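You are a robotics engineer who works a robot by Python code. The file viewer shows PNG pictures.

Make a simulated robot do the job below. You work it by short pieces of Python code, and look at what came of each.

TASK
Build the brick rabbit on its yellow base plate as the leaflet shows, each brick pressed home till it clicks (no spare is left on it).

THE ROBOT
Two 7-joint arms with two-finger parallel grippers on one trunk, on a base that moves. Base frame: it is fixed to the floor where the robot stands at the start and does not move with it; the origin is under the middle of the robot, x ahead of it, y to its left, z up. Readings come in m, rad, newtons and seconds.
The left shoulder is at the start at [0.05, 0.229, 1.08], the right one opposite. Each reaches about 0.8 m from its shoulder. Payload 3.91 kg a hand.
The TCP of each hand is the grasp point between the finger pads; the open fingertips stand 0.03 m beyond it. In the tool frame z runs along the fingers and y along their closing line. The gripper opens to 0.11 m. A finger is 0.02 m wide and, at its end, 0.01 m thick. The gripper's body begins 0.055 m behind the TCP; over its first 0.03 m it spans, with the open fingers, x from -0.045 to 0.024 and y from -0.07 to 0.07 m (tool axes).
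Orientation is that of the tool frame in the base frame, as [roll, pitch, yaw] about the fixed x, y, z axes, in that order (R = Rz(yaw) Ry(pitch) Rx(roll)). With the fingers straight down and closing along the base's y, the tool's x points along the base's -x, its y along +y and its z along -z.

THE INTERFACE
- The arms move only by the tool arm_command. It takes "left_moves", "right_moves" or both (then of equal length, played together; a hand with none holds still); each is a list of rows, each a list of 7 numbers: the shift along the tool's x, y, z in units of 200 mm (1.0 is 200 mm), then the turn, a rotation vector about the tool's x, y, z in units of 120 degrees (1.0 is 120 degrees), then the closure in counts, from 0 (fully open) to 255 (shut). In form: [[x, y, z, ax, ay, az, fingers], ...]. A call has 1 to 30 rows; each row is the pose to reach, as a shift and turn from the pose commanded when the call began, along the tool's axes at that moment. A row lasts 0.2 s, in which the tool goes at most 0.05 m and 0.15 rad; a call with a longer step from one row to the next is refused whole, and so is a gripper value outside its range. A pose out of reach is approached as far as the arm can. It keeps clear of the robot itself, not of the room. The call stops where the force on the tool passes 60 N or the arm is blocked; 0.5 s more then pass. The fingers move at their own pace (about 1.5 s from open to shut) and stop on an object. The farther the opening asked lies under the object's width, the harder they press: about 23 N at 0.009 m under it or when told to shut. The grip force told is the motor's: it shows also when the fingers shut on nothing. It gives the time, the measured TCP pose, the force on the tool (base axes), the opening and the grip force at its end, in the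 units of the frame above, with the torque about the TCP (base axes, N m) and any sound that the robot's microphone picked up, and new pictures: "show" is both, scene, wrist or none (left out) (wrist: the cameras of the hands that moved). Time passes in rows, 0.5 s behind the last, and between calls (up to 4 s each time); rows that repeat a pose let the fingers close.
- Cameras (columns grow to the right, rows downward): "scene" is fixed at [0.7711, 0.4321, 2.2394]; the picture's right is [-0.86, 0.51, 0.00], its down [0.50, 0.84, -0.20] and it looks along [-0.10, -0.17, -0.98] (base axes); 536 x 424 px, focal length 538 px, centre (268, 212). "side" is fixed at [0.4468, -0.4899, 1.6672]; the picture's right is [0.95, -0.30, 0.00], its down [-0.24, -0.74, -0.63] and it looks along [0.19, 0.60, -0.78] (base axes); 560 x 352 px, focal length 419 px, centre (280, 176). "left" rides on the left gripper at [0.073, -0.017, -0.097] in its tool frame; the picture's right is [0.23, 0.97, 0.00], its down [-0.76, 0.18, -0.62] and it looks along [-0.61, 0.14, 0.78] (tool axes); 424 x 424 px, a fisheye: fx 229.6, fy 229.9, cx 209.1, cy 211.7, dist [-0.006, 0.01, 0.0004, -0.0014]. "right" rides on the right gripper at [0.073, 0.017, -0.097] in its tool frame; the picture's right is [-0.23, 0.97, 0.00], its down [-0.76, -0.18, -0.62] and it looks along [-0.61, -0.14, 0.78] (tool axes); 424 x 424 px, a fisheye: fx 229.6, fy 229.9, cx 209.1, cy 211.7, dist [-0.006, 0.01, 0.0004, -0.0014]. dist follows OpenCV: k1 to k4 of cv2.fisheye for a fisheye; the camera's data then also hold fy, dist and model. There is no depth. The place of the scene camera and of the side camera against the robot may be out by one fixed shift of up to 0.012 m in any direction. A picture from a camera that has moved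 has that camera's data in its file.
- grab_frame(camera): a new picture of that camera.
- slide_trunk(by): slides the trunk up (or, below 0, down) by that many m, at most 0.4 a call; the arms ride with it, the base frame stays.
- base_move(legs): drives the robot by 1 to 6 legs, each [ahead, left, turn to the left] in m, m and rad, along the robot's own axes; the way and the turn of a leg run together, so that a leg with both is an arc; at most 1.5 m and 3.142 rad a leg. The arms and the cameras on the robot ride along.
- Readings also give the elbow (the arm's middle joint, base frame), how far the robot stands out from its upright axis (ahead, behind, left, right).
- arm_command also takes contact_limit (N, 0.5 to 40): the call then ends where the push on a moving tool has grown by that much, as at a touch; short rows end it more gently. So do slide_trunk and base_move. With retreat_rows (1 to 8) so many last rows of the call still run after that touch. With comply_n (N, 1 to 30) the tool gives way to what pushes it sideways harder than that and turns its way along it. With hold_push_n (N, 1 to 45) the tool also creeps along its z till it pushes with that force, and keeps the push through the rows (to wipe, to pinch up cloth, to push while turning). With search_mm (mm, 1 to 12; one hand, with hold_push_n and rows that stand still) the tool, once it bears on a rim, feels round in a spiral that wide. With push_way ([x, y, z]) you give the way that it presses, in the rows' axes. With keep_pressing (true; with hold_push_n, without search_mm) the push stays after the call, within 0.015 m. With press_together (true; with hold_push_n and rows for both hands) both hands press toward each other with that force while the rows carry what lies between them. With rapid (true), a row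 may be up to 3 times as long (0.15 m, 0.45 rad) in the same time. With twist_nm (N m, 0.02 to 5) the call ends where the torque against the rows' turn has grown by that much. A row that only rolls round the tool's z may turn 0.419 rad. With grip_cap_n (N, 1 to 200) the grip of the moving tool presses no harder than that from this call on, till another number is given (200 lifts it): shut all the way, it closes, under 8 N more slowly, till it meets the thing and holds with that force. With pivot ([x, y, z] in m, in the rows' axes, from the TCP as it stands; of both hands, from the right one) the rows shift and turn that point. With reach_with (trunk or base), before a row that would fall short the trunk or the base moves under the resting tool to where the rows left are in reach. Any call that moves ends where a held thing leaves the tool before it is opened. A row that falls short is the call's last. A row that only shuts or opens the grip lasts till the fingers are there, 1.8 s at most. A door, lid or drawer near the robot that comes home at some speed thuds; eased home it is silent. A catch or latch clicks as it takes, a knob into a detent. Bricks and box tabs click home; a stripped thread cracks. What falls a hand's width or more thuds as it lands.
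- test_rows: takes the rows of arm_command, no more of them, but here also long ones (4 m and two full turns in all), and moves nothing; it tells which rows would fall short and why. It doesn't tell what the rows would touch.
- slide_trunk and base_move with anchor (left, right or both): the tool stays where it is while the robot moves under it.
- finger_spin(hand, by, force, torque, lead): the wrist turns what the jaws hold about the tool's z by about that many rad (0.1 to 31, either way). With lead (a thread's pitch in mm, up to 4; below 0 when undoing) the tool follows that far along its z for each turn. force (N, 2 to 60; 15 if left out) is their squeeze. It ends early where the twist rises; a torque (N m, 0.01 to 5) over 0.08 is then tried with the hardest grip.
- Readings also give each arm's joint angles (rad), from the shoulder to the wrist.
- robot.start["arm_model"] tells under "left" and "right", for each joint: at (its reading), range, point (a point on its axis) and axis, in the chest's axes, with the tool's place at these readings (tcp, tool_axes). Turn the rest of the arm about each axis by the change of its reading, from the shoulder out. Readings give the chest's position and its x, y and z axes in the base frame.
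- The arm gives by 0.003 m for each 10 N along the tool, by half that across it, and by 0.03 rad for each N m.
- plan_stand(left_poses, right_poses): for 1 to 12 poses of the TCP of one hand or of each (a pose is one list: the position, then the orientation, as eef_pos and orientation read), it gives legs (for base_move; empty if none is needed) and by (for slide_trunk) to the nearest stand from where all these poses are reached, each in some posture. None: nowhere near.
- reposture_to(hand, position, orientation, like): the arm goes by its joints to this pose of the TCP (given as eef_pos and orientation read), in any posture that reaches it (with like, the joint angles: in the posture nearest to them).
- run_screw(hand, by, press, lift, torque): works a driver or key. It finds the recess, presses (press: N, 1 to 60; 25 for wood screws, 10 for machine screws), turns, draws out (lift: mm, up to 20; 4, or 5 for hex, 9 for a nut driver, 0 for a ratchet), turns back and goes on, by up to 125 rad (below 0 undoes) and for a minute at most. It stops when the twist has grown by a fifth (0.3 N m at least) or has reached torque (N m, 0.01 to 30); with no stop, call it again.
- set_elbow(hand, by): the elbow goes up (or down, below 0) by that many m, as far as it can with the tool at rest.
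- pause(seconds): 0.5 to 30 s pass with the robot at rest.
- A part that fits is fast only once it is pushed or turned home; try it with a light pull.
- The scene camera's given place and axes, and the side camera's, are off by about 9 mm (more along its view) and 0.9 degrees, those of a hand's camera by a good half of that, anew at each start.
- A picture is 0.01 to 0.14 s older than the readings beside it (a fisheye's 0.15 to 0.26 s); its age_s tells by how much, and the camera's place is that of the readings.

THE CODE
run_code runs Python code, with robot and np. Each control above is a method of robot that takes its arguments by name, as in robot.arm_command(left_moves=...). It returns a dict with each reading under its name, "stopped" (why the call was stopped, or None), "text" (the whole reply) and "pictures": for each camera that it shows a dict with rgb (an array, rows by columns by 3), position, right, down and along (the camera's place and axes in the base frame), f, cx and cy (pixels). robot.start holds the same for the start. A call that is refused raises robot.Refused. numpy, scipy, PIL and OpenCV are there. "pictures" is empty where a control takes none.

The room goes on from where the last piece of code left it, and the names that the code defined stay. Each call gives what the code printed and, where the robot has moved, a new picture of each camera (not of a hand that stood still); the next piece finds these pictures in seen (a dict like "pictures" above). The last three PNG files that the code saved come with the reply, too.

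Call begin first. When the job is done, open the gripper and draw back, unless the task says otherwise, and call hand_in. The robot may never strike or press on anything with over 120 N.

Request:
begin()

```text
The code runs in /workdir/runs/start0.
time_s: 0.0
left_eef_pos: [0.4203, 0.3778, 1.0402]
left_orientation: [-3.141, 0.001, -3.141]
left_ft_force: [-0.3, 0.0, -0.3]
left_torque: [-0.02, 0.02, -0.02]
left_grip_width: 0.11
left_grasp_force: 0.1
left_joint angles: [1.667, 1.185, -1.208, 1.73, 1.688, -2.011, 0.578]
left_elbow: [0.1849, 0.5089, 1.1]
right_eef_pos: [0.4055, -0.0947, 1.0197]
right_orientation: [-3.141, 0.0, 3.141]
right_ft_force: [-0.6, 0.0, 0.0]
right_torque: [0.01, 0.03, 0.01]
right_grip_width: 0.1102
right_grasp_force: 0.0
right_joint angles: [1.78, 0.548, -1.401, 1.838, -1.319, 1.787, -1.808]
right_elbow: [0.3173, -0.3737, 1.14]
trunk travel left (down, up): [-0.3, 0.203]
robot x, y, heading: [0.0005, 0.0001, 0.003]
stands out: [0.468, 0.295, 0.574, 0.434]
chest position: [0.0004, -0.0003, 1.0795]
chest axes: [[1.0, 0.0, 0.0], [0.0, 1.0, 0.0], [0.0, 0.0, 1.0]]
at 0 s; pictures: scene, right, left, side
```

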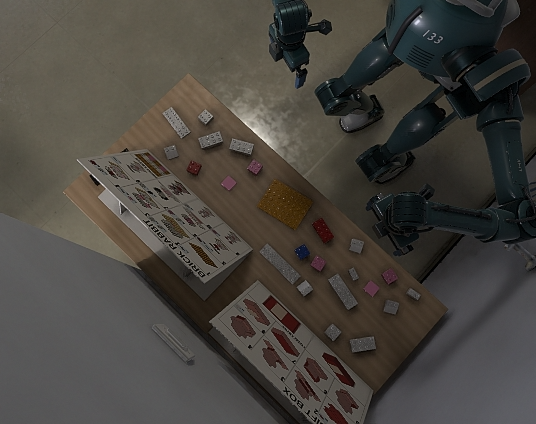

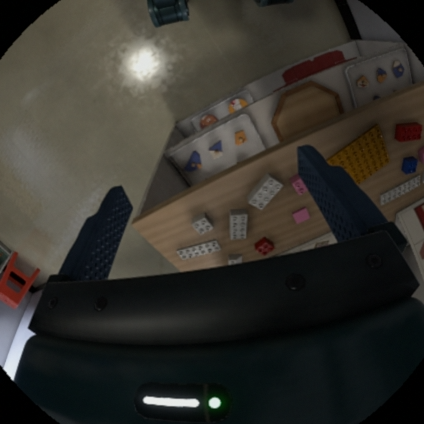

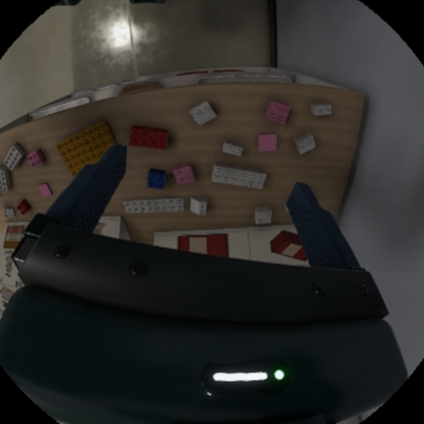

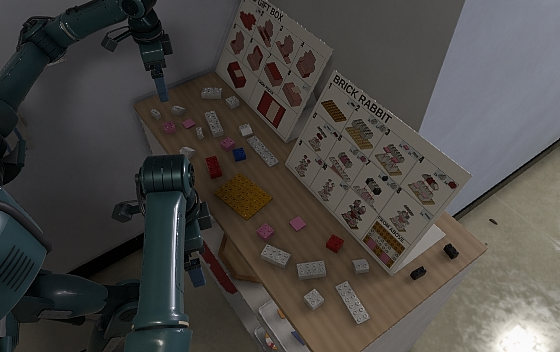

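```python
import numpy as np, cv2
from PIL import Image
s=robot.start
for k,v in s.items():
    if k not in('pictures','text'): print(k,v)
for k,p in s['pictures'].items():
    print(k,{a:(b if a!='rgb' else b.shape) for a,b in p.items()})
def up(rgb,box=None,sc=3,name='a.png',gain=1.0):
    im=rgb if box is None else rgb[box[1]:box[3],box[0]:box[2]]
    im=np.clip(im.astype(float)*gain,0,255).astype(np.uint8)
    im=cv2.resize(im,None,fx=sc,fy=sc,interpolation=cv2.INTER_CUBIC)
    Image.fromarray(im).save(name)
up(s['pictures']['side']['rgb'],(270,50,490,290),5,'a.png',1.6)
up(s['pictures']['scene']['rgb'],(50,60,460,424),3,'b.png',1.6)
up(s['pictures']['side']['rgb'],(120,40,490,352),3,'c.png',1.6)
```

```text
stopped None
time_s 0.0
left_eef_pos [0.4203, 0.3778, 1.0402]
left_orientation [-3.141, 0.001, -3.141]
left_ft_force [-0.3, 0.0, -0.3]
left_torque [-0.02, 0.02, -0.02]
left_grip_width 0.11
left_grasp_force 0.1
left_joint angles [1.667, 1.185, -1.208, 1.73, 1.688, -2.011, 0.578]
left_elbow [0.1849, 0.5089, 1.1]
right_eef_pos [0.4055, -0.0947, 1.0197]
right_orientation [-3.141, 0.0, 3.141]
right_ft_force [-0.6, 0.0, 0.0]
right_torque [0.01, 0.03, 0.01]
right_grip_width 0.1102
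right_grasp_force 0.0
right_joint angles [1.78, 0.548, -1.401, 1.838, -1.319, 1.787, -1.808]
right_elbow [0.3173, -0.3737, 1.14]
trunk travel left (down, up) [-0.3, 0.203]
robot x, y, heading [0.0005, 0.0001, 0.003]
stands out [0.468, 0.295, 0.574, 0.434]
chest position [0.0004, -0.0003, 1.0795]
chest axes [[1.0, 0.0, 0.0], [0.0, 1.0, 0.0], [0.0, 0.0, 1.0]]
arm_model {'left': {'at': [1.66749, 1.18455, -1.20847, 1.72875, 1.68704, -2.0101, 0.5777], 'range': [[-1.15192, 2.96706], [-0.40143, 2.56563], [-2.56563, 2.56563], [0.03491, 2.51327], [-2.86234, 2.86234], [-2.00713, 2.00713], [-3.00197, 3.00197]], 'point': [[0.05, 0.1646, 0.0], [0.05, 0.229, 0.0], [0.0849, 0.3152, 0.0034], [0.1828, 0.5091, 0.02], [0.2656, 0.4789, 0.0629], [0.4204, 0.3782, 0.1497], [0.4204, 0.3782, 0.0947]], 'axis': [[0.0, -1.0, 0.0], [-0.0965, 0.0, 0.9953], [-0.3749, -0.9263, -0.0364], [0.4171, -0.1335, -0.899], [-0.7586, 0.4936, -0.4253], [-0.5455, -0.8381, 0.0004], [0.0002, 0.0004, 1.0]], 'slides': [False, False, False, False, False, False, False], 'tcp': [0.4203, 0.3782, -0.0403], 'tool_axes': [[-1.0, -0.0006, 0.0002], [-0.0006, 1.0, -0.0004], [-0.0002, -0.0004, -1.0]]}, 'right': {'at': [1.77989, 0.54751, -1.40115, 1.83801, -1.31999, 1.78774, -1.80816], 'range': [[-1.15192, 2.96706], [-0.40143, 2.56563], [-2.56563, 2.56563], [0.03491, 2.51327], [-2.86234, 2.86234], [-2.00713, 2.00713], [-3.00197, 3.00197]], 'point': [[0.05, -0.1646, 0.0], [0.05, -0.229, 0.0], [0.1277, -0.2774, 0.0165], [0.3183, -0.3736, 0.0604], [0.3589, -0.288, 0.0859], [0.4058, -0.0944, 0.1298], [0.4058, -0.0944, 0.0748]], 'axis': [[0.0, -1.0, 0.0], [0.2075, 0.0, -0.9782], [0.8352, -0.5206, 0.1772], [-0.2905, -0.1441, 0.946], [0.2298, 0.9492, 0.2152], [-0.9719, 0.2353, -0.0003], [0.0002, -0.0002, -1.0]], 'slides': [False, False,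 False, False, False, False, False], 'tcp': [0.4058, -0.0944, -0.0602], 'tool_axes': [[-1.0, 0.0003, -0.0002], [0.0003, 1.0, -0.0002], [0.0002, -0.0002, -1.0]]}}
scene {'position': array([0.7711, 0.4321, 2.2394]), 'right': array([-0.86  ,  0.5102,  0.    ]), 'down': array([ 0.4996,  0.8421, -0.2031]), 'along': array([-0.1037, -0.1747, -0.9791]), 'f': 538.0, 'cx': 268.0, 'cy': 212.0, 'age_s': 0.037, 'rgb': (424, 536, 3)}
right {'position': array([ 0.333 , -0.0782,  1.1158]), 'right': array([ 0.2284,  0.9736, -0.0017]), 'down': array([ 0.7614, -0.1775,  0.6235]), 'along': array([ 0.6067, -0.1437, -0.7818]), 'f': 229.6, 'cx': 209.1, 'cy': 211.7, 'fy': 229.9, 'dist': array([-0.006 ,  0.01  ,  0.0004, -0.0014]), 'model': 'fisheye', 'age_s': 0.228, 'rgb': (424, 424, 3)}
left {'position': array([0.3478, 0.3618, 1.1379]), 'right': array([-2.276e-01,  9.738e-01, -6.000e-04]), 'down': array([0.7619, 0.1785, 0.6226]), 'along': array([ 0.6064,  0.1413, -0.7825]), 'f': 229.6, 'cx': 209.1, 'cy': 211.7, 'fy': 229.9, 'dist': array([-0.006 ,  0.01  ,  0.0004, -0.0014]), 'model': 'fisheye', 'age_s': 0.193, 'rgb': (424, 424, 3)}
side {'position': array([ 0.4468, -0.4899,  1.6672]), 'right': array([ 0.9527, -0.3038,  0.    ]), 'down': array([-0.2359, -0.7396, -0.6303]), 'along': array([ 0.1915,  0.6005, -0.7763]), 'f': 419.3, 'cx': 280.0, 'cy': 176.0, 'age_s': 0.037, 'rgb': (352, 560, 3)}
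at 0 s; pictures: a.png, b.png, c.png
```

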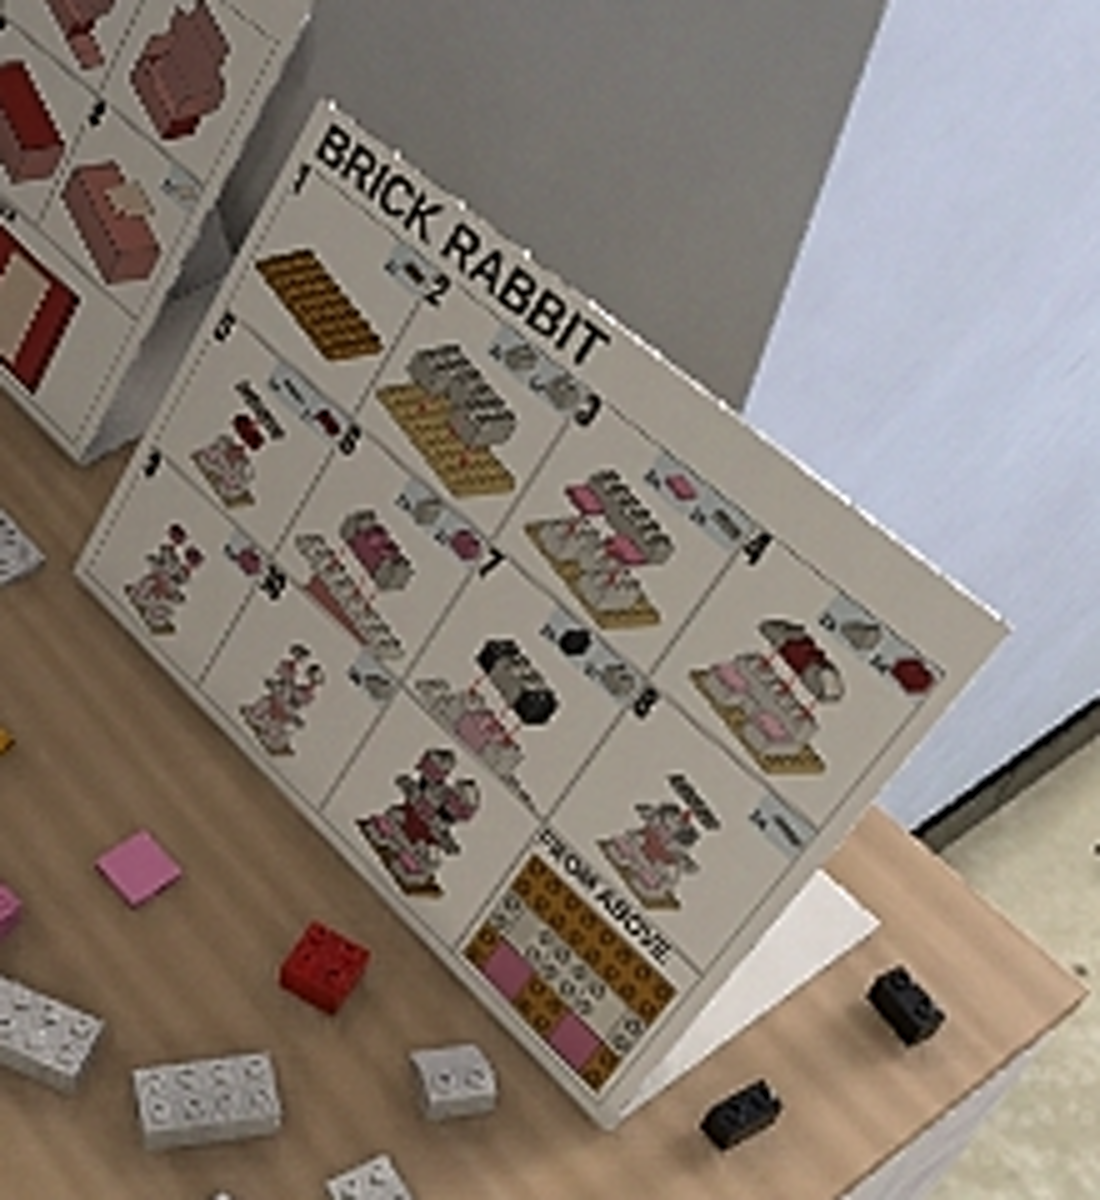

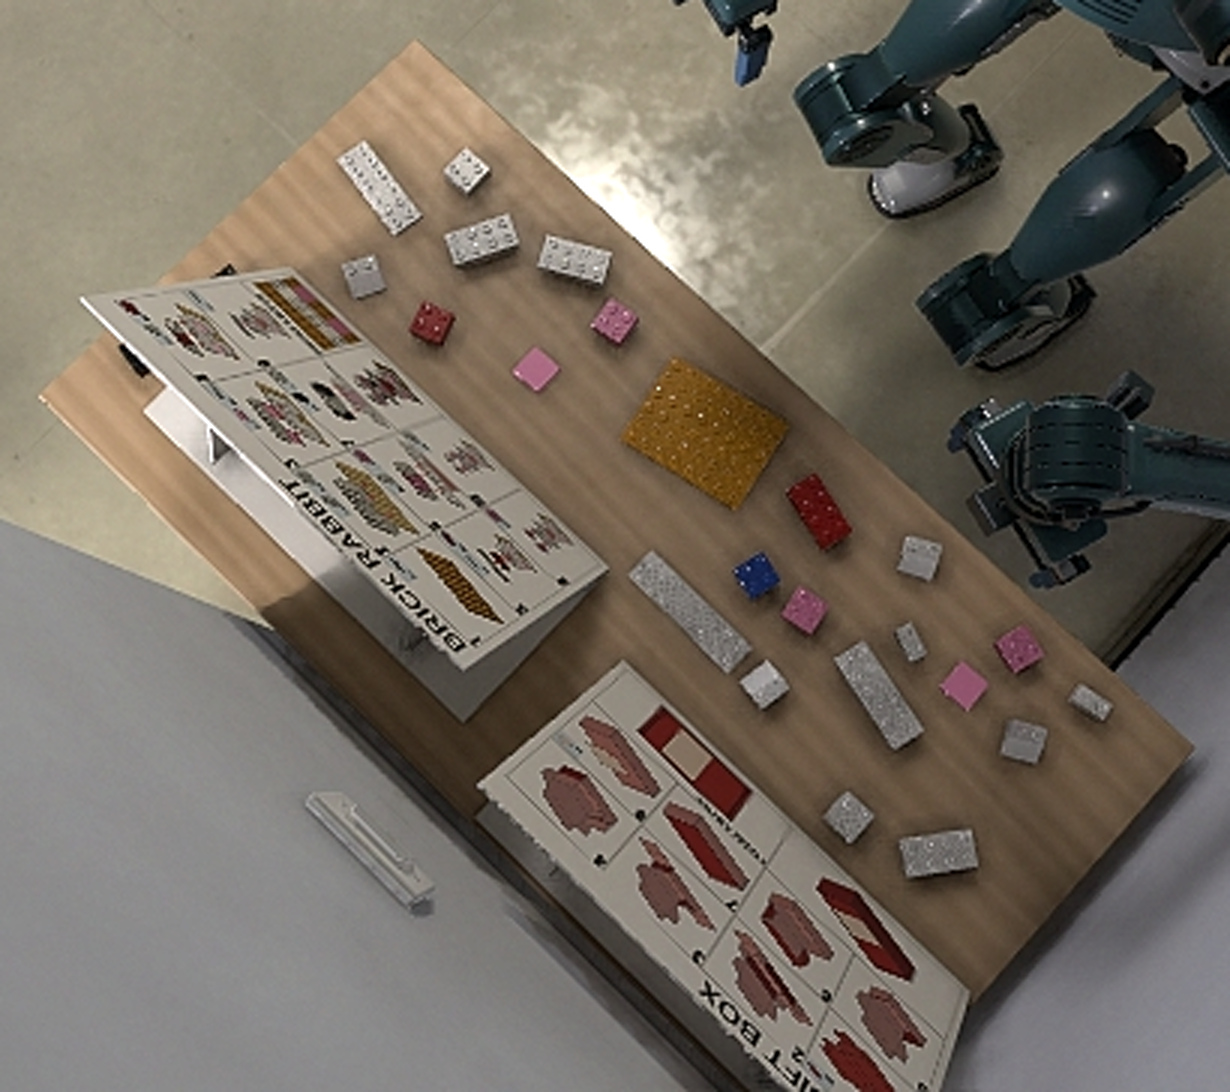

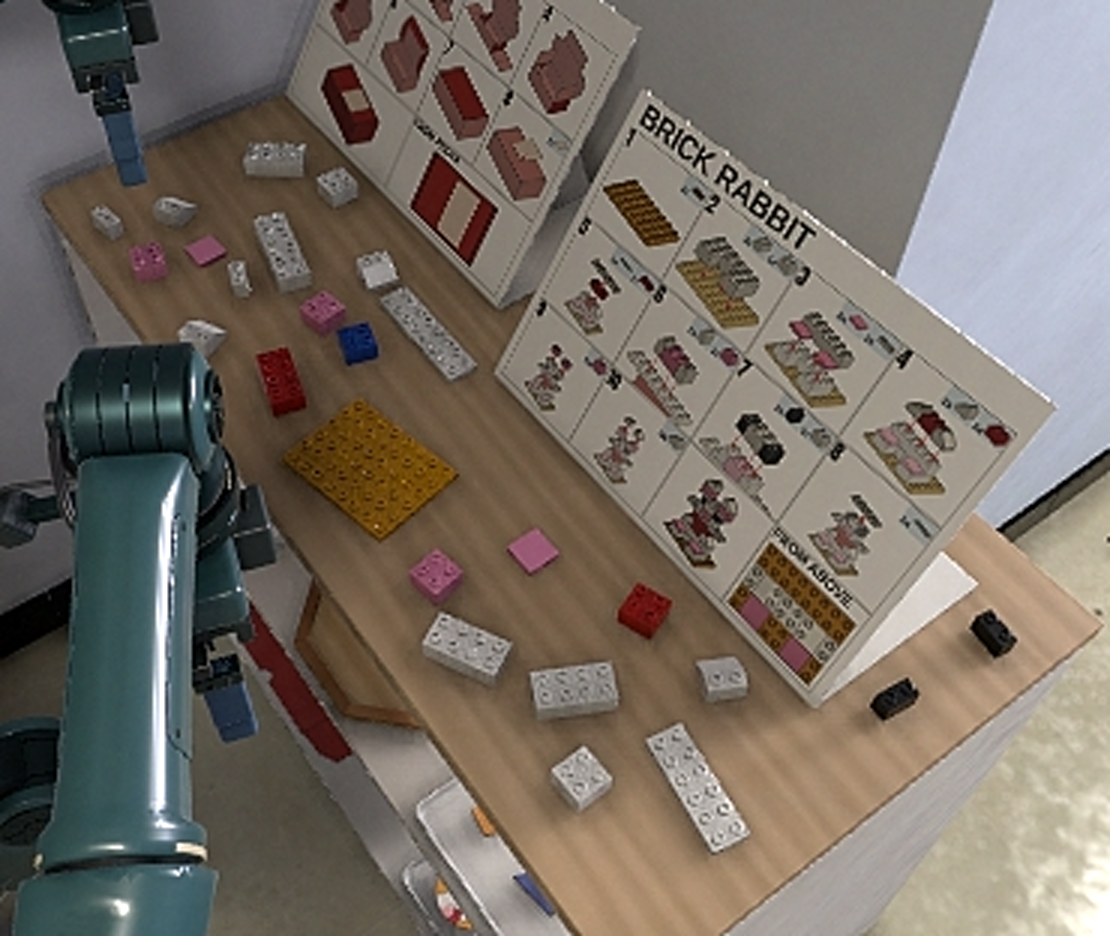

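```python
import time
from scipy.spatial.transform import Rotation as Rot
np.set_printoptions(precision=4,suppress=True,linewidth=150)
def ray(p,u,v):
    if p.get('model')=='fisheye':
        K=np.array([[p['f'],0,p['cx']],[0,p['fy'],p['cy']],[0,0,1.]])
        xd=(u-p['cx'])/p['f']; yd=(v-p['cy'])/p['fy']; rd=np.hypot(xd,yd); th=rd; k=p['dist']
        for _ in range(10): th=rd/(1+k[0]*th**2+k[1]*th**4+k[2]*th**6+k[3]*th**8)
        d=np.array([xd/max(rd,1e-9)*np.sin(th),yd/max(rd,1e-9)*np.sin(th),np.cos(th)])
    else:
        d=np.array([(u-p['cx'])/p['f'],(v-p['cy'])/p['f'],1])
    w=d[0]*np.array(p['right'])+d[1]*np.array(p['down'])+d[2]*np.array(p['along'])
    return np.array(p['position']),w/np.linalg.norm(w)
def proj(p,X):
    X=np.asarray(X,float)-p['position']
    x=X@p['right'];y=X@p['down'];z=X@p['along']
    if p.get('model')=='fisheye':
        r=np.hypot(x,y); th=np.arctan2(r,z);k=p['dist']
        td=th*(1+k[0]*th**2+k[1]*th**4+k[2]*th**6+k[3]*th**8)
        s=td/np.maximum(r,1e-12)
        return np.stack([p['cx']+p['f']*x*s,p['cy']+p['fy']*y*s],-1)
    return np.stack([p['cx']+p['f']*x/z,p['cy']+p['f']*y/z],-1)
def tri(obs):
    A=np.zeros((3,3));b=np.zeros(3);rs=[]
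    for p,u,v in obs:
        o,d=ray(p,u,v);M=np.eye(3)-np.outer(d,d);A+=M;b+=M@o;rs.append((o,M))
    X=np.linalg.solve(A,b)
    return X,[round(float(np.linalg.norm(M@(X-o))),4) for o,M in rs]
def onz(p,u,v,z):
    o,d=ray(p,u,v);return o+d*(z-o[2])/d[2]
P0=s['pictures']
def B(x,y): return (P0['scene'],50+(x+.5)/3-.5,60+(y+.5)/3-.5)
def C(x,y): return (P0['side'],120+(x+.5)/3-.5,40+(y+.5)/3-.5)
for n,b,c in [('tile',(536,369),(532,549)),('tile2',(963,685),(205,249)),('tabcornerLF',(1194,748),(44,190)),('tabcornerRB',(39,398),(1104,627)),
  ('leafTL',(463,669),(648,92)),('leafTR',(80,298),(1055,408)),('leafBL',(607,570),(497,373)),('leafBR',(297,269),(815,706)),
  ('pl1',(676,358),(381,538)),('pl2',(789,426),(283,460)),('pl3',(736,509),(360,399)),('pl4',(624,438),(459,473)),('giftTR',(478,783),(641,27)),('giftBR',(624,660),(501,305))]:
    print(n,*tri([B(*b),C(*c)]))
```

```text
tile [0.6654 0.0425 0.7743] [0.0037, 0.0037]
tile2 [0.4724 0.4951 0.7628] [0.0098, 0.0098]
tabcornerLF [0.3213 0.6495 0.7537] [0.0095, 0.0095]
tabcornerRB [ 1.0778 -0.1677  0.7761] [0.0045, 0.0045]
leafTL [0.8437 0.2836 1.0263] [0.0052, 0.0052]
leafTR [ 0.9598 -0.1158  1.0376] [0.0042, 0.0042]
leafBL [0.7016 0.2402 0.7688] [0.0059, 0.0059]
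leafBR [ 0.8171 -0.1583  0.7808] [0.0023, 0.0023]
pl1 [0.5471 0.0977 0.7657] [0.0022, 0.0022]
pl2 [0.4869 0.2078 0.7606] [0.0042, 0.0042]
pl3 [0.5706 0.2511 0.7659] [0.0052, 0.0052]
pl4 [0.6293 0.1402 0.7699] [0.0019, 0.0019]
giftTR [0.8723 0.3633 1.0313] [0.0077, 0.0077]
giftBR [0.7307 0.3191 0.7734] [0.0051, 0.0051]
at 0 s; pictures: none, as the robot has not moved
```

```python
for n,b in [('RF',(415,42)),('LF',(1194,748)),('RB',(39,398)),('mid',(770,365))]:
    print(n,onz(*B(*b),0.77))
for z in (0.3,0.4,0.5,0.6):
    print(z,onz(*B(800,110),z),onz(*B(830,160),z),onz(*B(920,310),z),onz(*B(955,362),z))
print(onz(*B(875,200),0.02),onz(*B(975,370),0.02))
print(tri([B(820,140),(P0['right'],168,24)]))
for n,c in [('blk1',(895,695)),('blk2',(995,628))]: print(n,onz(*C(*c),0.79))
up(P0['right']['rgb'],None,2.5,'a.png',1.8)
up(P0['left']['rgb'],None,2.5,'b.png',1.8)
up(P0['side']['rgb'],None,2.2,'c.png',1.8)
```

```text
RF [ 0.6058 -0.3084  0.77  ]
LF [0.3359 0.6455 0.77  ]
RB [ 1.083  -0.1731  0.77  ]
mid [0.4773 0.1491 0.77  ]
0.3 [ 0.1732 -0.2104  0.3   ] [ 0.1762 -0.1329  0.3   ] [0.1848 0.0937 0.3   ] [0.1836 0.1725 0.3   ]
0.4 [ 0.2041 -0.1773  0.4   ] [ 0.2069 -0.1037  0.4   ] [0.215  0.1111 0.4   ] [0.2139 0.1859 0.4   ]
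0.5 [ 0.2349 -0.1442  0.5   ] [ 0.2375 -0.0746  0.5   ] [0.2453 0.1286 0.5   ] [0.2442 0.1993 0.5   ]
0.6 [ 0.2657 -0.111   0.6   ] [ 0.2682 -0.0455  0.6   ] [0.2755 0.146  0.6   ] [0.2745 0.2127 0.6   ]
[ 0.0667 -0.1287  0.02  ] [0.0808 0.1594 0.02  ]
(array([ 0.1657, -0.1816,  0.2528]), [0.0088, 0.0088])
blk1 [ 0.8774 -0.1729  0.79  ]
blk2 [ 0.9811 -0.1458  0.79  ]
at 0 s; pictures: a.png, b.png, c.png
```

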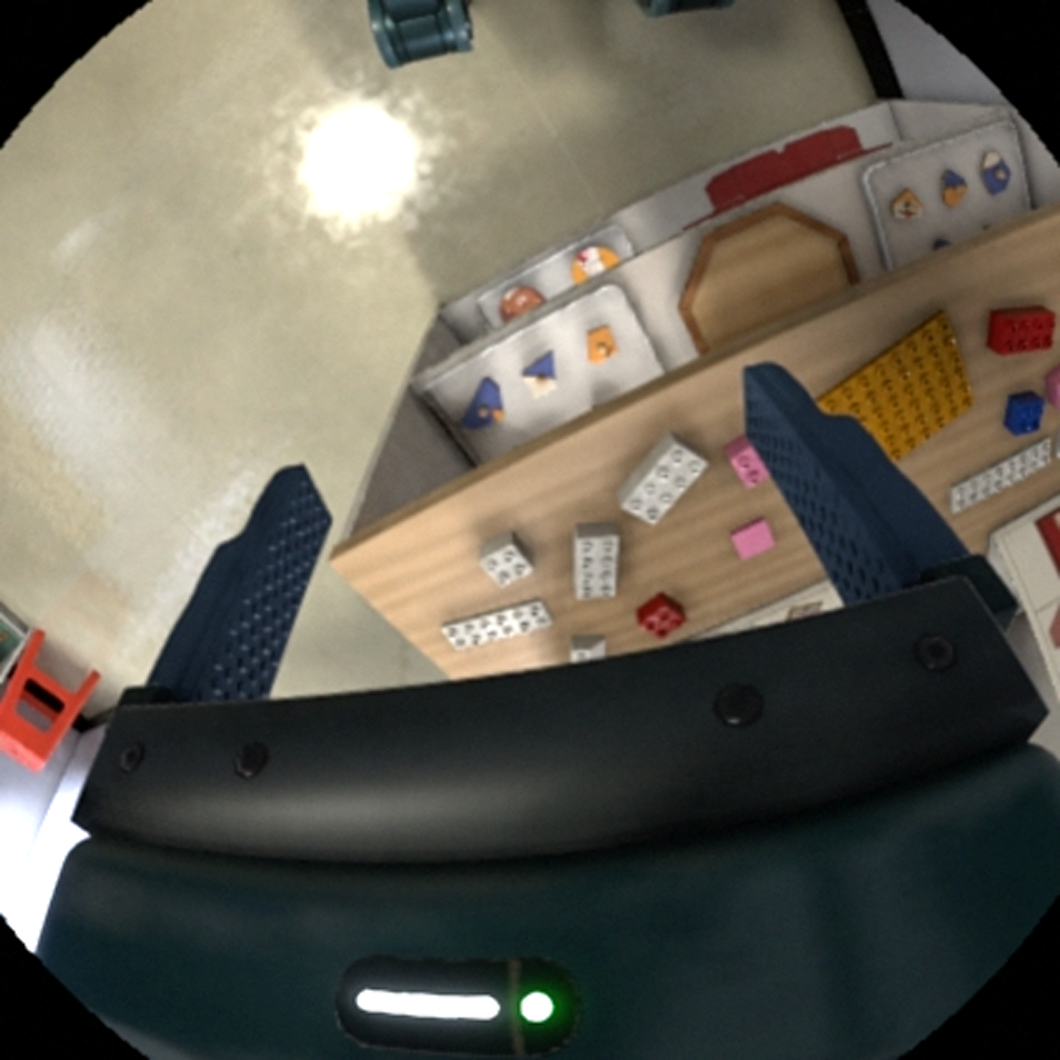

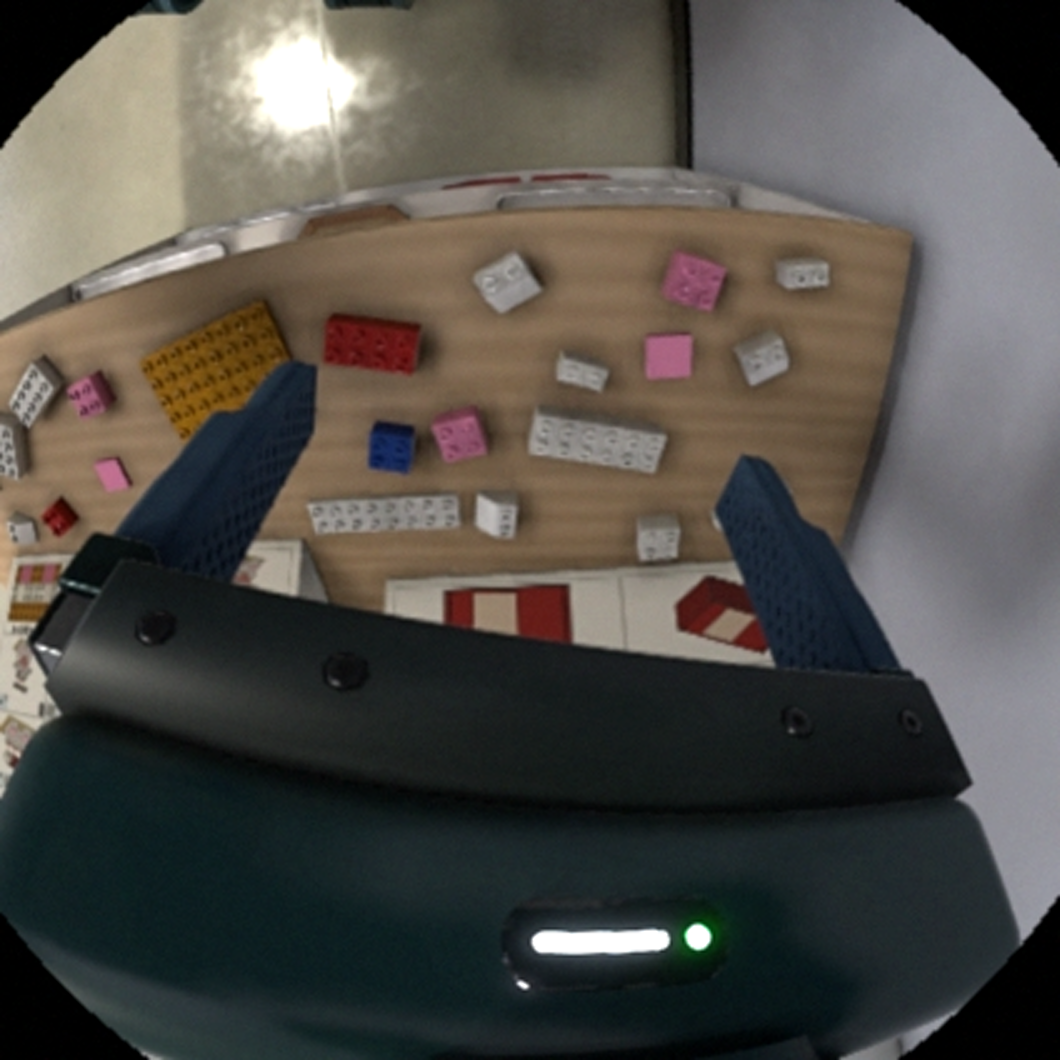

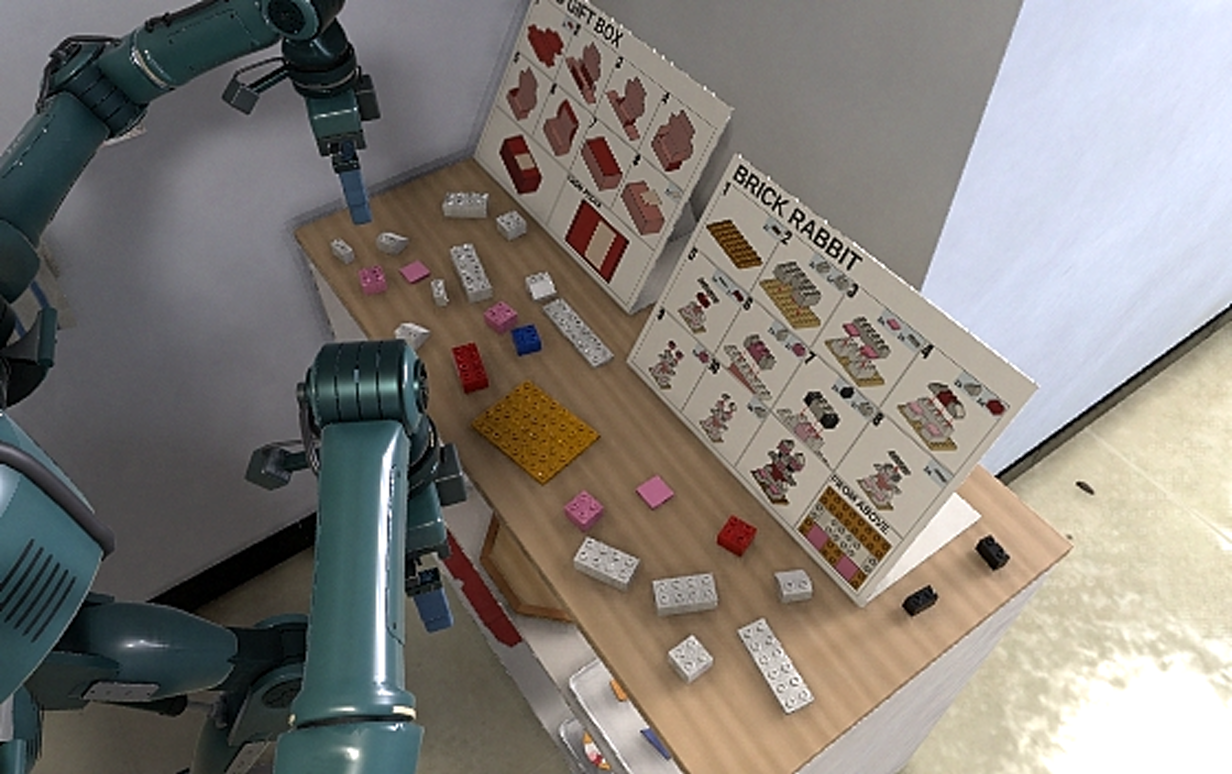

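```python
ST={}
def upd(r):
    for k,v in r.items():
        if k not in('pictures','text'): ST[k]=v
    return r
upd(s)
r=upd(robot.base_move(legs=[[0.035,-0.125,0],[0,0,0.272],[0.15,0,0]]))
print(r['text'])
```

```text
time_s: 3.9
left_eef_pos: [0.4821, 0.3929, 1.0394]
left_orientation: [-3.141, 0.0, -2.871]
left_ft_force: [0.3, 0.8, 0.6]
left_torque: [0.0, -0.02, -0.01]
left_grip_width: 0.11
left_grasp_force: 0.1
left_joint angles: [1.667, 1.185, -1.208, 1.73, 1.688, -2.011, 0.578]
left_elbow: [0.2215, 0.4583, 1.1009]
right_eef_pos: [0.5935, -0.066, 1.0208]
right_orientation: [-3.142, 0.001, -2.872]
right_ft_force: [-0.3, 0.2, 0.2]
right_torque: [0.03, 0.02, -0.03]
right_grip_width: 0.1102
right_grasp_force: 0.1
right_joint angles: [1.78, 0.548, -1.401, 1.838, -1.319, 1.787, -1.808]
right_elbow: [0.5835, -0.3596, 1.1413]
trunk travel left (down, up): [-0.3, 0.203]
robot x, y, heading: [0.182, -0.084, 0.268]
stands out: [0.468, 0.295, 0.574, 0.434]
chest position: [0.1785, -0.0831, 1.0801]
chest axes: [[0.9639, 0.2662, -0.0003], [-0.2662, 0.9639, 0.0], [0.0003, 0.0001, 1.0]]
at 4 s; pictures: scene, right, left, side
```

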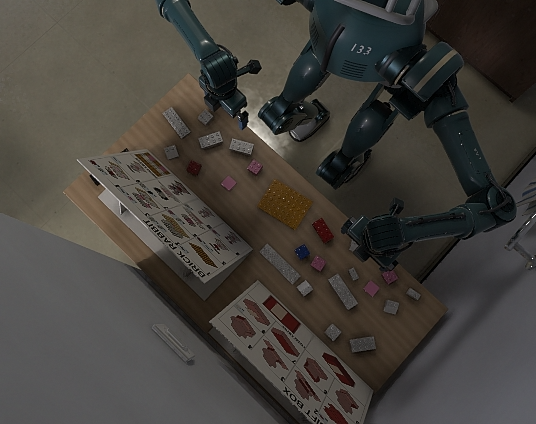

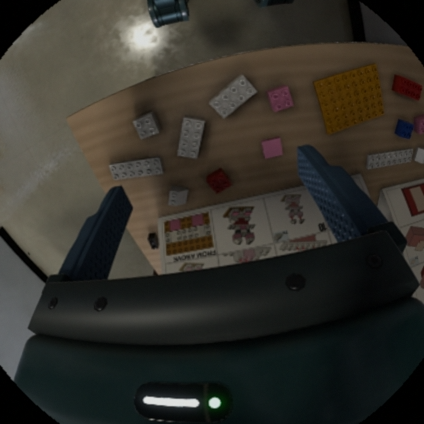

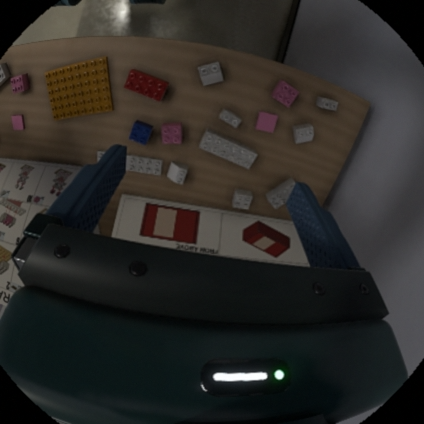

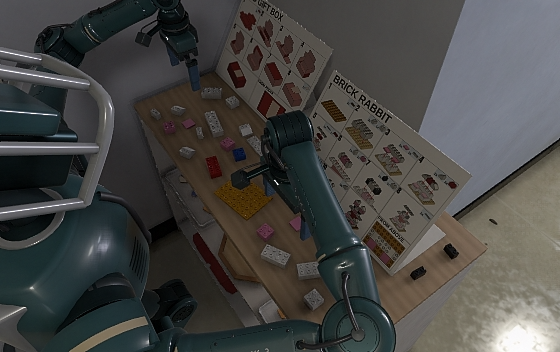

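```python
TH=0.275
RT=Rot.from_euler('z',TH).as_matrix()   # table frame -> base
def T2B(p): return RT@np.asarray(p,float)
def B2T(p): return RT.T@np.asarray(p,float)
def pose(h):
    return np.array(ST[h+'_eef_pos']),Rot.from_euler('xyz',ST[h+'_orientation']).as_matrix()
R0=np.diag([-1.,1,-1])
def Rtool(yaw=0,pitch=0,roll=0):
    # degrees, table frame. pitch>0: fingers lean away from the camera side
    return RT@Rot.from_euler('z',yaw,degrees=True).as_matrix()@Rot.from_euler('y',-pitch,degrees=True).as_matrix()@Rot.from_euler('x',roll,degrees=True).as_matrix()@R0
GR={'left':0,'right':0}
def w2c(w): return float(np.clip(255*(1-w/0.11),0,255))
def mkrows(h,p,R,g=None,step=0.035,astep=0.12,hold=0,frm=None):
    p0,Rc=pose(h) if frm is None else frm
    d=Rc.T@(np.asarray(p)-p0); rv=Rot.from_matrix(Rc.T@R).as_rotvec()
    n=int(max(1,np.ceil(np.linalg.norm(d)/step),np.ceil(np.linalg.norm(rv)/astep)))
    g=GR[h] if g is None else g
    rows=[list(d*(i/n)/0.2)+list(rv*(i/n)/(2*np.pi/3))+[g] for i in range(1,n+1)]
    return [[float(x) for x in r] for r in rows+[rows[-1]]*hold]
def cmd(h,rows,**kw):
    r=upd(robot.arm_command(**{h+'_moves':rows},**kw)); GR[h]=rows[-1][6]
    if r['stopped']: print('STOPPED',h,r['stopped'])
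    return r
def goto(h,p,R,g=None,step=0.035,astep=0.12,hold=0,fix=1,tol=0.0005,**kw):
    while True:
        rows=mkrows(h,p,R,g,step,astep,hold)
        r=cmd(h,rows[:30],**kw)
        if len(rows)<=30 or r['stopped']: break
    for i in range(fix):
        if r['stopped']: break
        p1,R1=pose(h)
        e=np.linalg.norm(p1-p); a=np.linalg.norm(Rot.from_matrix(R1.T@R).as_rotvec())
        if e>0.01 or a>0.05: print('FAR',h,e,a); break
        if e>tol or a>0.004: r=cmd(h,mkrows(h,p,R,g),**kw)
    return r
def test(h,p,R):
    r=robot.test_rows(**{h+'_moves':mkrows(h,p,R,step=0.05,astep=0.15)[:30]}); return r['text']
def grab(c):
    r=robot.grab_frame(camera=c); return r['pictures'][c]
def info(h):
    p,R=pose(h); 
    print(h,'T',B2T(p),'z',RT.T@R[:,2],'y',RT.T@R[:,1],'F',ST[h+'_ft_force'],'w',ST[h+'_grip_width'],'gf',ST[h+'_grasp_force'],'elb',B2T(ST[h+'_elbow']),'q',ST[h+'_joint angles'])
# leaflet frame (table coords)
for n,X in [('TL',[0.8437,0.2836,1.0263]),('TR',[0.9598,-0.1158,1.0376]),('BL',[0.7016,0.2402,0.7688]),('BR',[0.8171,-0.1583,0.7808])]: print(n,B2T(X))
LO=np.array([0.742,0.04,0.775]); LU=np.array([0.5,0,0.866]); LR=np.array([0,-1.,0]); LN=np.array([-0.866,0,0.5])
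CAMT={'left':np.array([0.073,-0.017,-0.097]),'right':np.array([0.073,0.017,-0.097])}
def leafpose(h,a,b,dist,pitch=50):
    R=Rtool(0,pitch); cam=T2B(LO+a*LR+b*LU+dist*LN)
    return cam-R@CAMT[h],R
for a,b in[(0.2,0.2),(0.35,0.22),(0.06,0.22),(0.25,0.05)]:
    p,R=leafpose('right',a,b,0.2); print(B2T(p),test('right',p,R))
info('left');info('right')
```

```text
TL [0.889  0.0438 1.0263]
TR [ 0.8923 -0.3721  1.0376]
BL [0.7405 0.0407 0.7688]
BR [ 0.7434 -0.3742  0.7808]
[ 0.79   -0.177   1.0418] every row is in reach
[ 0.8    -0.327   1.0591] every row is in reach
[ 0.8    -0.037   1.0591] every row is in reach
[ 0.715  -0.227   0.9119] every row is in reach
left T [0.5707 0.2472 1.0394] z [-0.     -0.0006 -1.    ] y [ 0.0044  1.     -0.0006] F [0.3, 0.8, 0.6] w 0.11 gf 0.1 elb [0.3376 0.3809 1.1009] q [1.667, 1.185, -1.208, 1.73, 1.688, -2.011, 0.578]
right T [ 0.5533 -0.2247  1.0208] z [ 0.001   0.0004 -1.    ] y [0.0054 1.     0.0004] F [-0.3, 0.2, 0.2] w 0.1102 gf 0.1 elb [ 0.4639 -0.5045  1.1413] q [1.78, 0.548, -1.401, 1.838, -1.319, 1.787, -1.808]
at 4 s; pictures: scene, side
```

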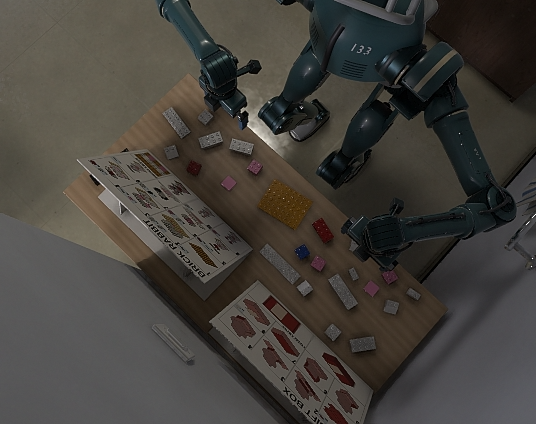

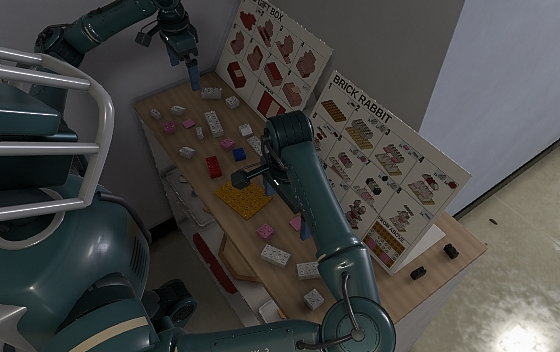

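```python
def rect(p,O,ex,ey,w,h,res):
    # O top-left (base), ex right, ey down ; res px per m
    X,Y=np.meshgrid((np.arange(int(w*res))+.5)/res,(np.arange(int(h*res))+.5)/res)
    uv=proj(p,O+X[...,None]*ex+Y[...,None]*ey).astype(np.float32)
    return cv2.remap(p['rgb'].astype(np.float32),uv[...,0],uv[...,1],cv2.INTER_CUBIC)
def save(im,name,gain=None):
    im=np.asarray(im,float)
    if gain is None: gain=235/np.percentile(im,98)
    Image.fromarray(np.clip(im*gain,0,255).astype(np.uint8)).save(name)
def leafrect(p,a0,a1,b0,b1,res):
    return rect(p,T2B(LO+a0*LR+b1*LU),T2B(LR),T2B(-LU),a1-a0,b1-b0,res)
p,R=leafpose('right',0.21,0.14,0.25,45)
goto('right',p,R); info('right')
LP=[grab('right')]
save(leafrect(LP[0],-0.02,0.44,-0.02,0.32,2600),'a.png')
```

```text
right T [ 0.7159 -0.187   1.0034] z [ 0.709   0.002  -0.7052] y [-0.0082  1.     -0.0054] F [-0.6, 0.0, -0.2] w 0.1102 gf 0.0 elb [ 0.4853 -0.4689  1.1264] q [1.74, 0.433, -1.592, 1.744, -2.176, 1.4, -1.784]
at 6 s; pictures: scene, right, side, a.png
```

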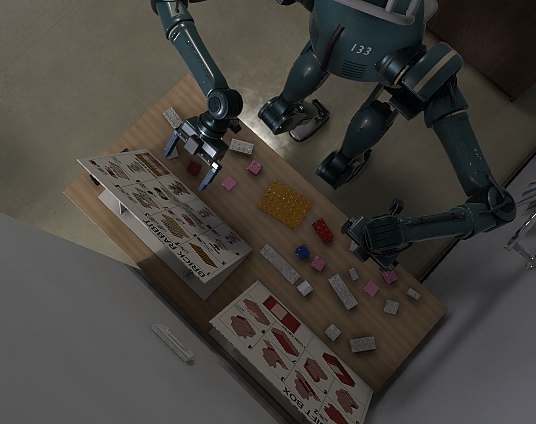

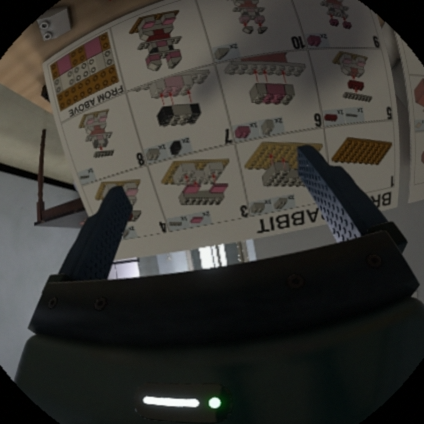

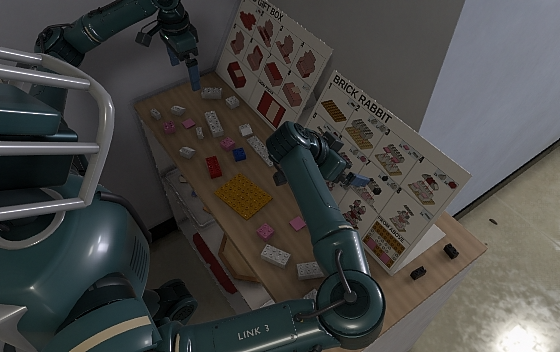

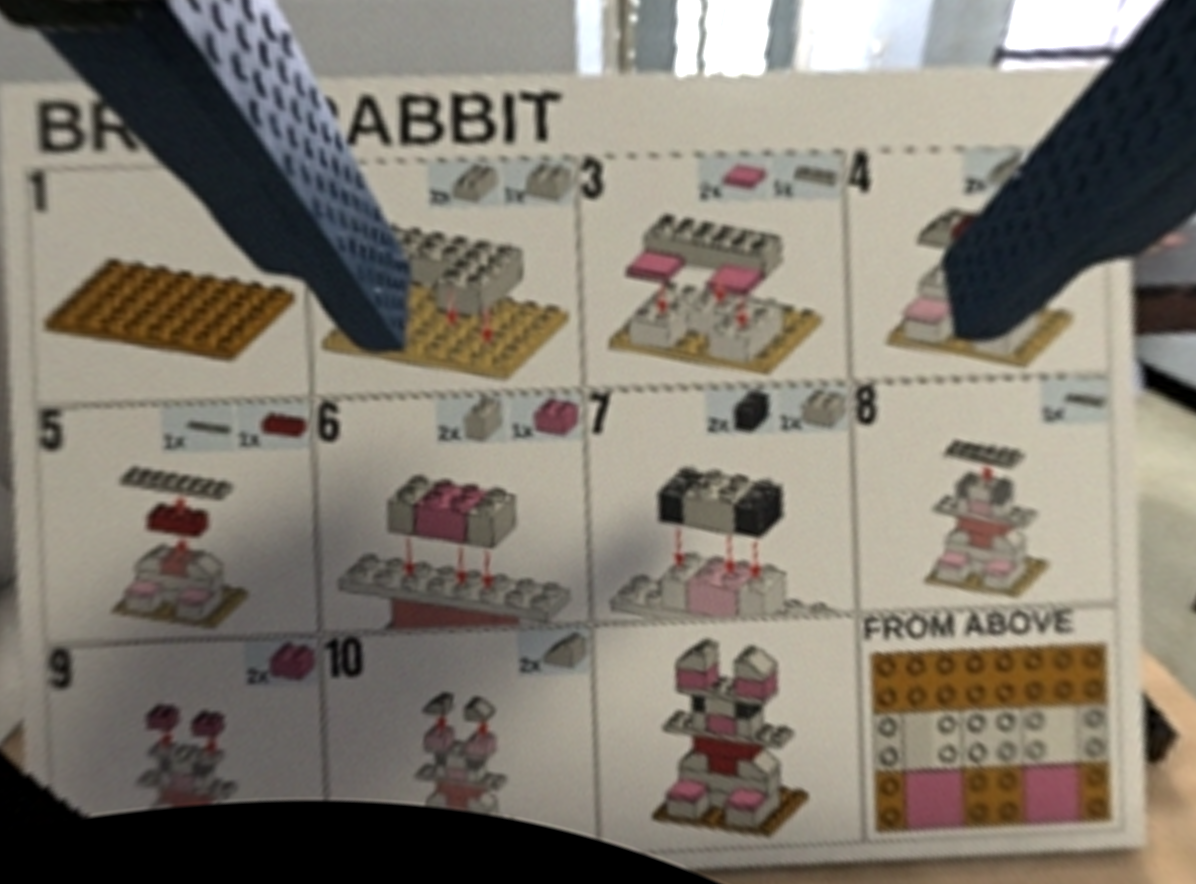

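```python
AC=[0.045,0.15,0.255,0.358]; BC=[0.215,0.125,0.04]
CELL={}
def shot(i,j,dist=0.17,pitch=50,db=0.0):
    p,R=leafpose('right',AC[j]-0.01,BC[i]+db-0.01,dist,pitch)
    r=goto('right',p,R,fix=0,contact_limit=None) if False else goto('right',p,R,fix=0,step=0.025)
    ps=[grab('right') for k in range(4)]
    q=dict(ps[-1]); q['rgb']=np.mean([x['rgb'].astype(float) for x in ps[1:]],0)
    CELL[i,j]=q
    return leafrect(q,AC[j]-0.06,AC[j]+0.06,BC[i]-0.052,BC[i]+0.052,7000)
for n,j in zip('abc',(1,2,3)):
    save(shot(0,j),n+'.png'); info('right')
```

```text
right T [ 0.8179 -0.1168  1.032 ] z [ 0.7669 -0.0031 -0.6418] y [0.0054 1.     0.0017] F [0.2, -0.6, 0.0] w 0.1102 gf 0.2 elb [ 0.5021 -0.3677  1.1302] q [1.738, 0.08, -1.592, 1.121, -2.201, 1.22, -1.976]
right T [ 0.8186 -0.223   1.0307] z [ 0.7682 -0.0019 -0.6402] y [0.0049 1.     0.0029] F [0.4, -0.8, 0.0] w 0.1102 gf 0.1 elb [ 0.4863 -0.4548  1.1299] q [1.738, 0.387, -1.597, 1.363, -2.187, 1.173, -2.03]
right T [ 0.8201 -0.3254  1.0306] z [ 0.7643  0.0024 -0.6448] y [-0.0046  1.     -0.0017] F [1.1, -0.2, -1.2] w 0.1102 gf 0.0 elb [ 0.4548 -0.5294  1.1205] q [1.733, 0.641, -1.585, 1.45, -2.122, 1.089, -2.197]
at 11 s; pictures: scene, right, side, a.png, b.png, c.png
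```

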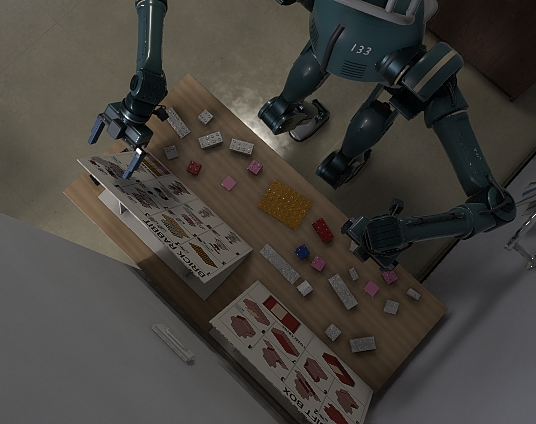

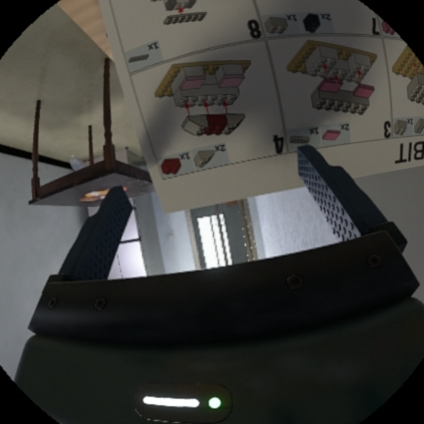

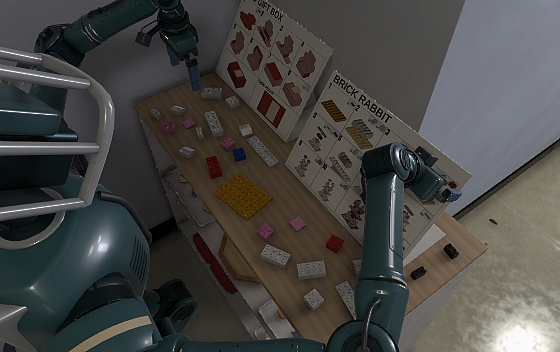

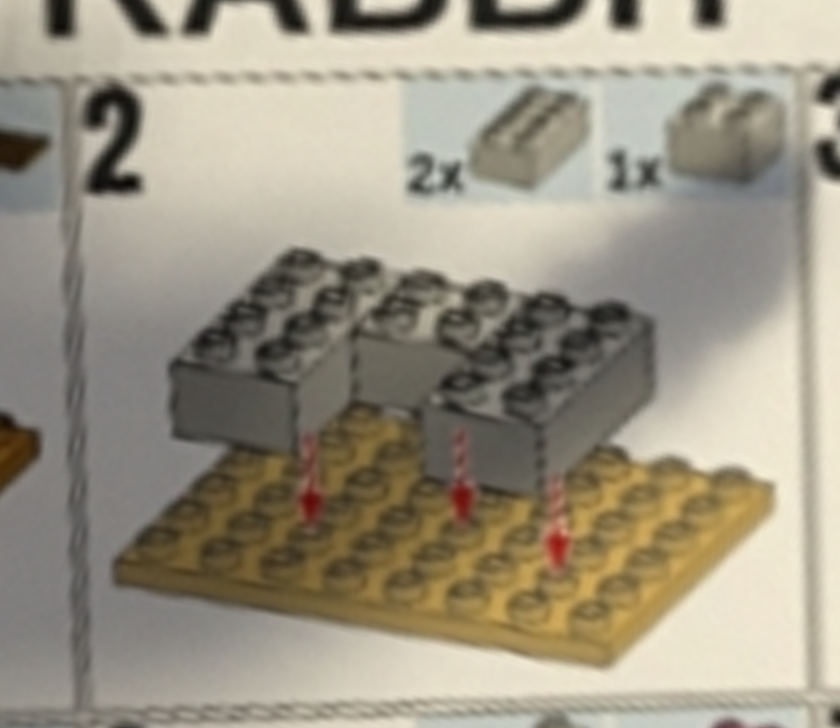

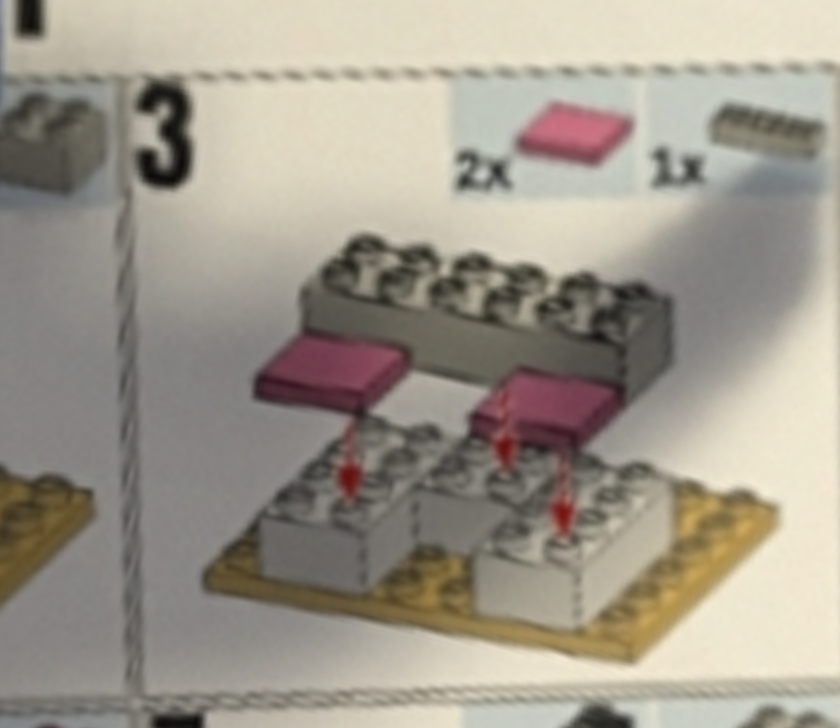

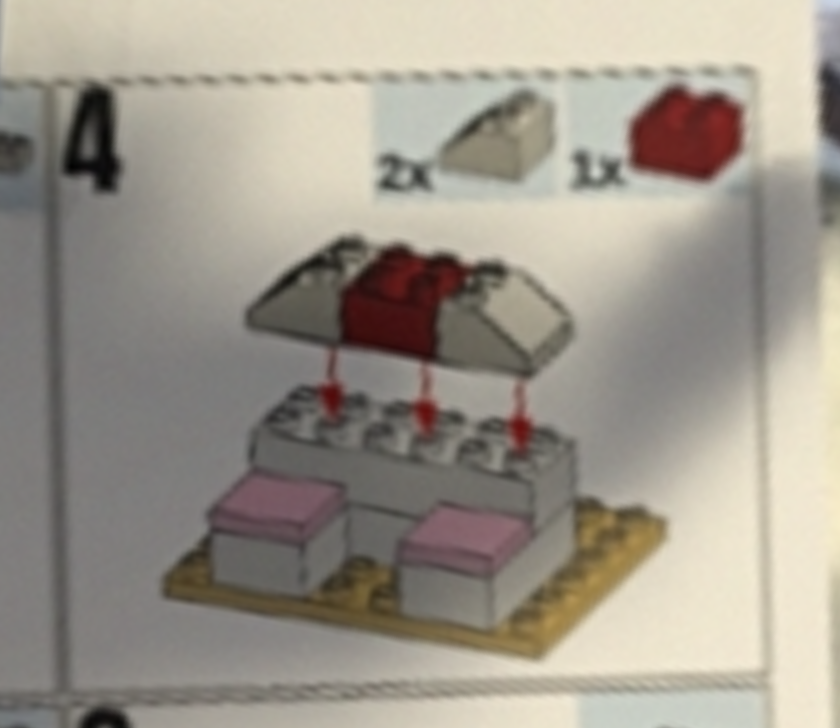

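```python
for n,j in zip('abc',(3,2,1)):
    save(shot(1,j,0.165),n+'.png'); info('right')
```

```text
right T [ 0.7771 -0.325   0.9526] z [ 0.7643  0.0017 -0.6448] y [-0.0036  1.     -0.0017] F [0.5, -0.9, 0.6] w 0.1102 gf 0.0 elb [ 0.4386 -0.5543  1.089 ] q [1.611, 0.745, -1.644, 1.691, -2.328, 1.066, -1.977]
right T [ 0.7809 -0.2208  0.9508] z [ 0.7663 -0.0028 -0.6425] y [0.004  1.     0.0004] F [0.0, -0.5, -0.8] w 0.1102 gf 0.1 elb [ 0.4846 -0.4787  1.0885] q [1.6, 0.464, -1.634, 1.581, -2.377, 1.194, -1.836]
right T [ 0.7755 -0.119   0.9514] z [ 0.7663 -0.0028 -0.6425] y [0.004  1.     0.0004] F [0.1, 0.9, 0.1] w 0.1102 gf 0.1 elb [ 0.507 -0.391  1.088] q [1.599, 0.164, -1.632, 1.384, -2.384, 1.269, -1.765]
at 15 s; pictures: scene, right, side, a.png, b.png, c.png
```

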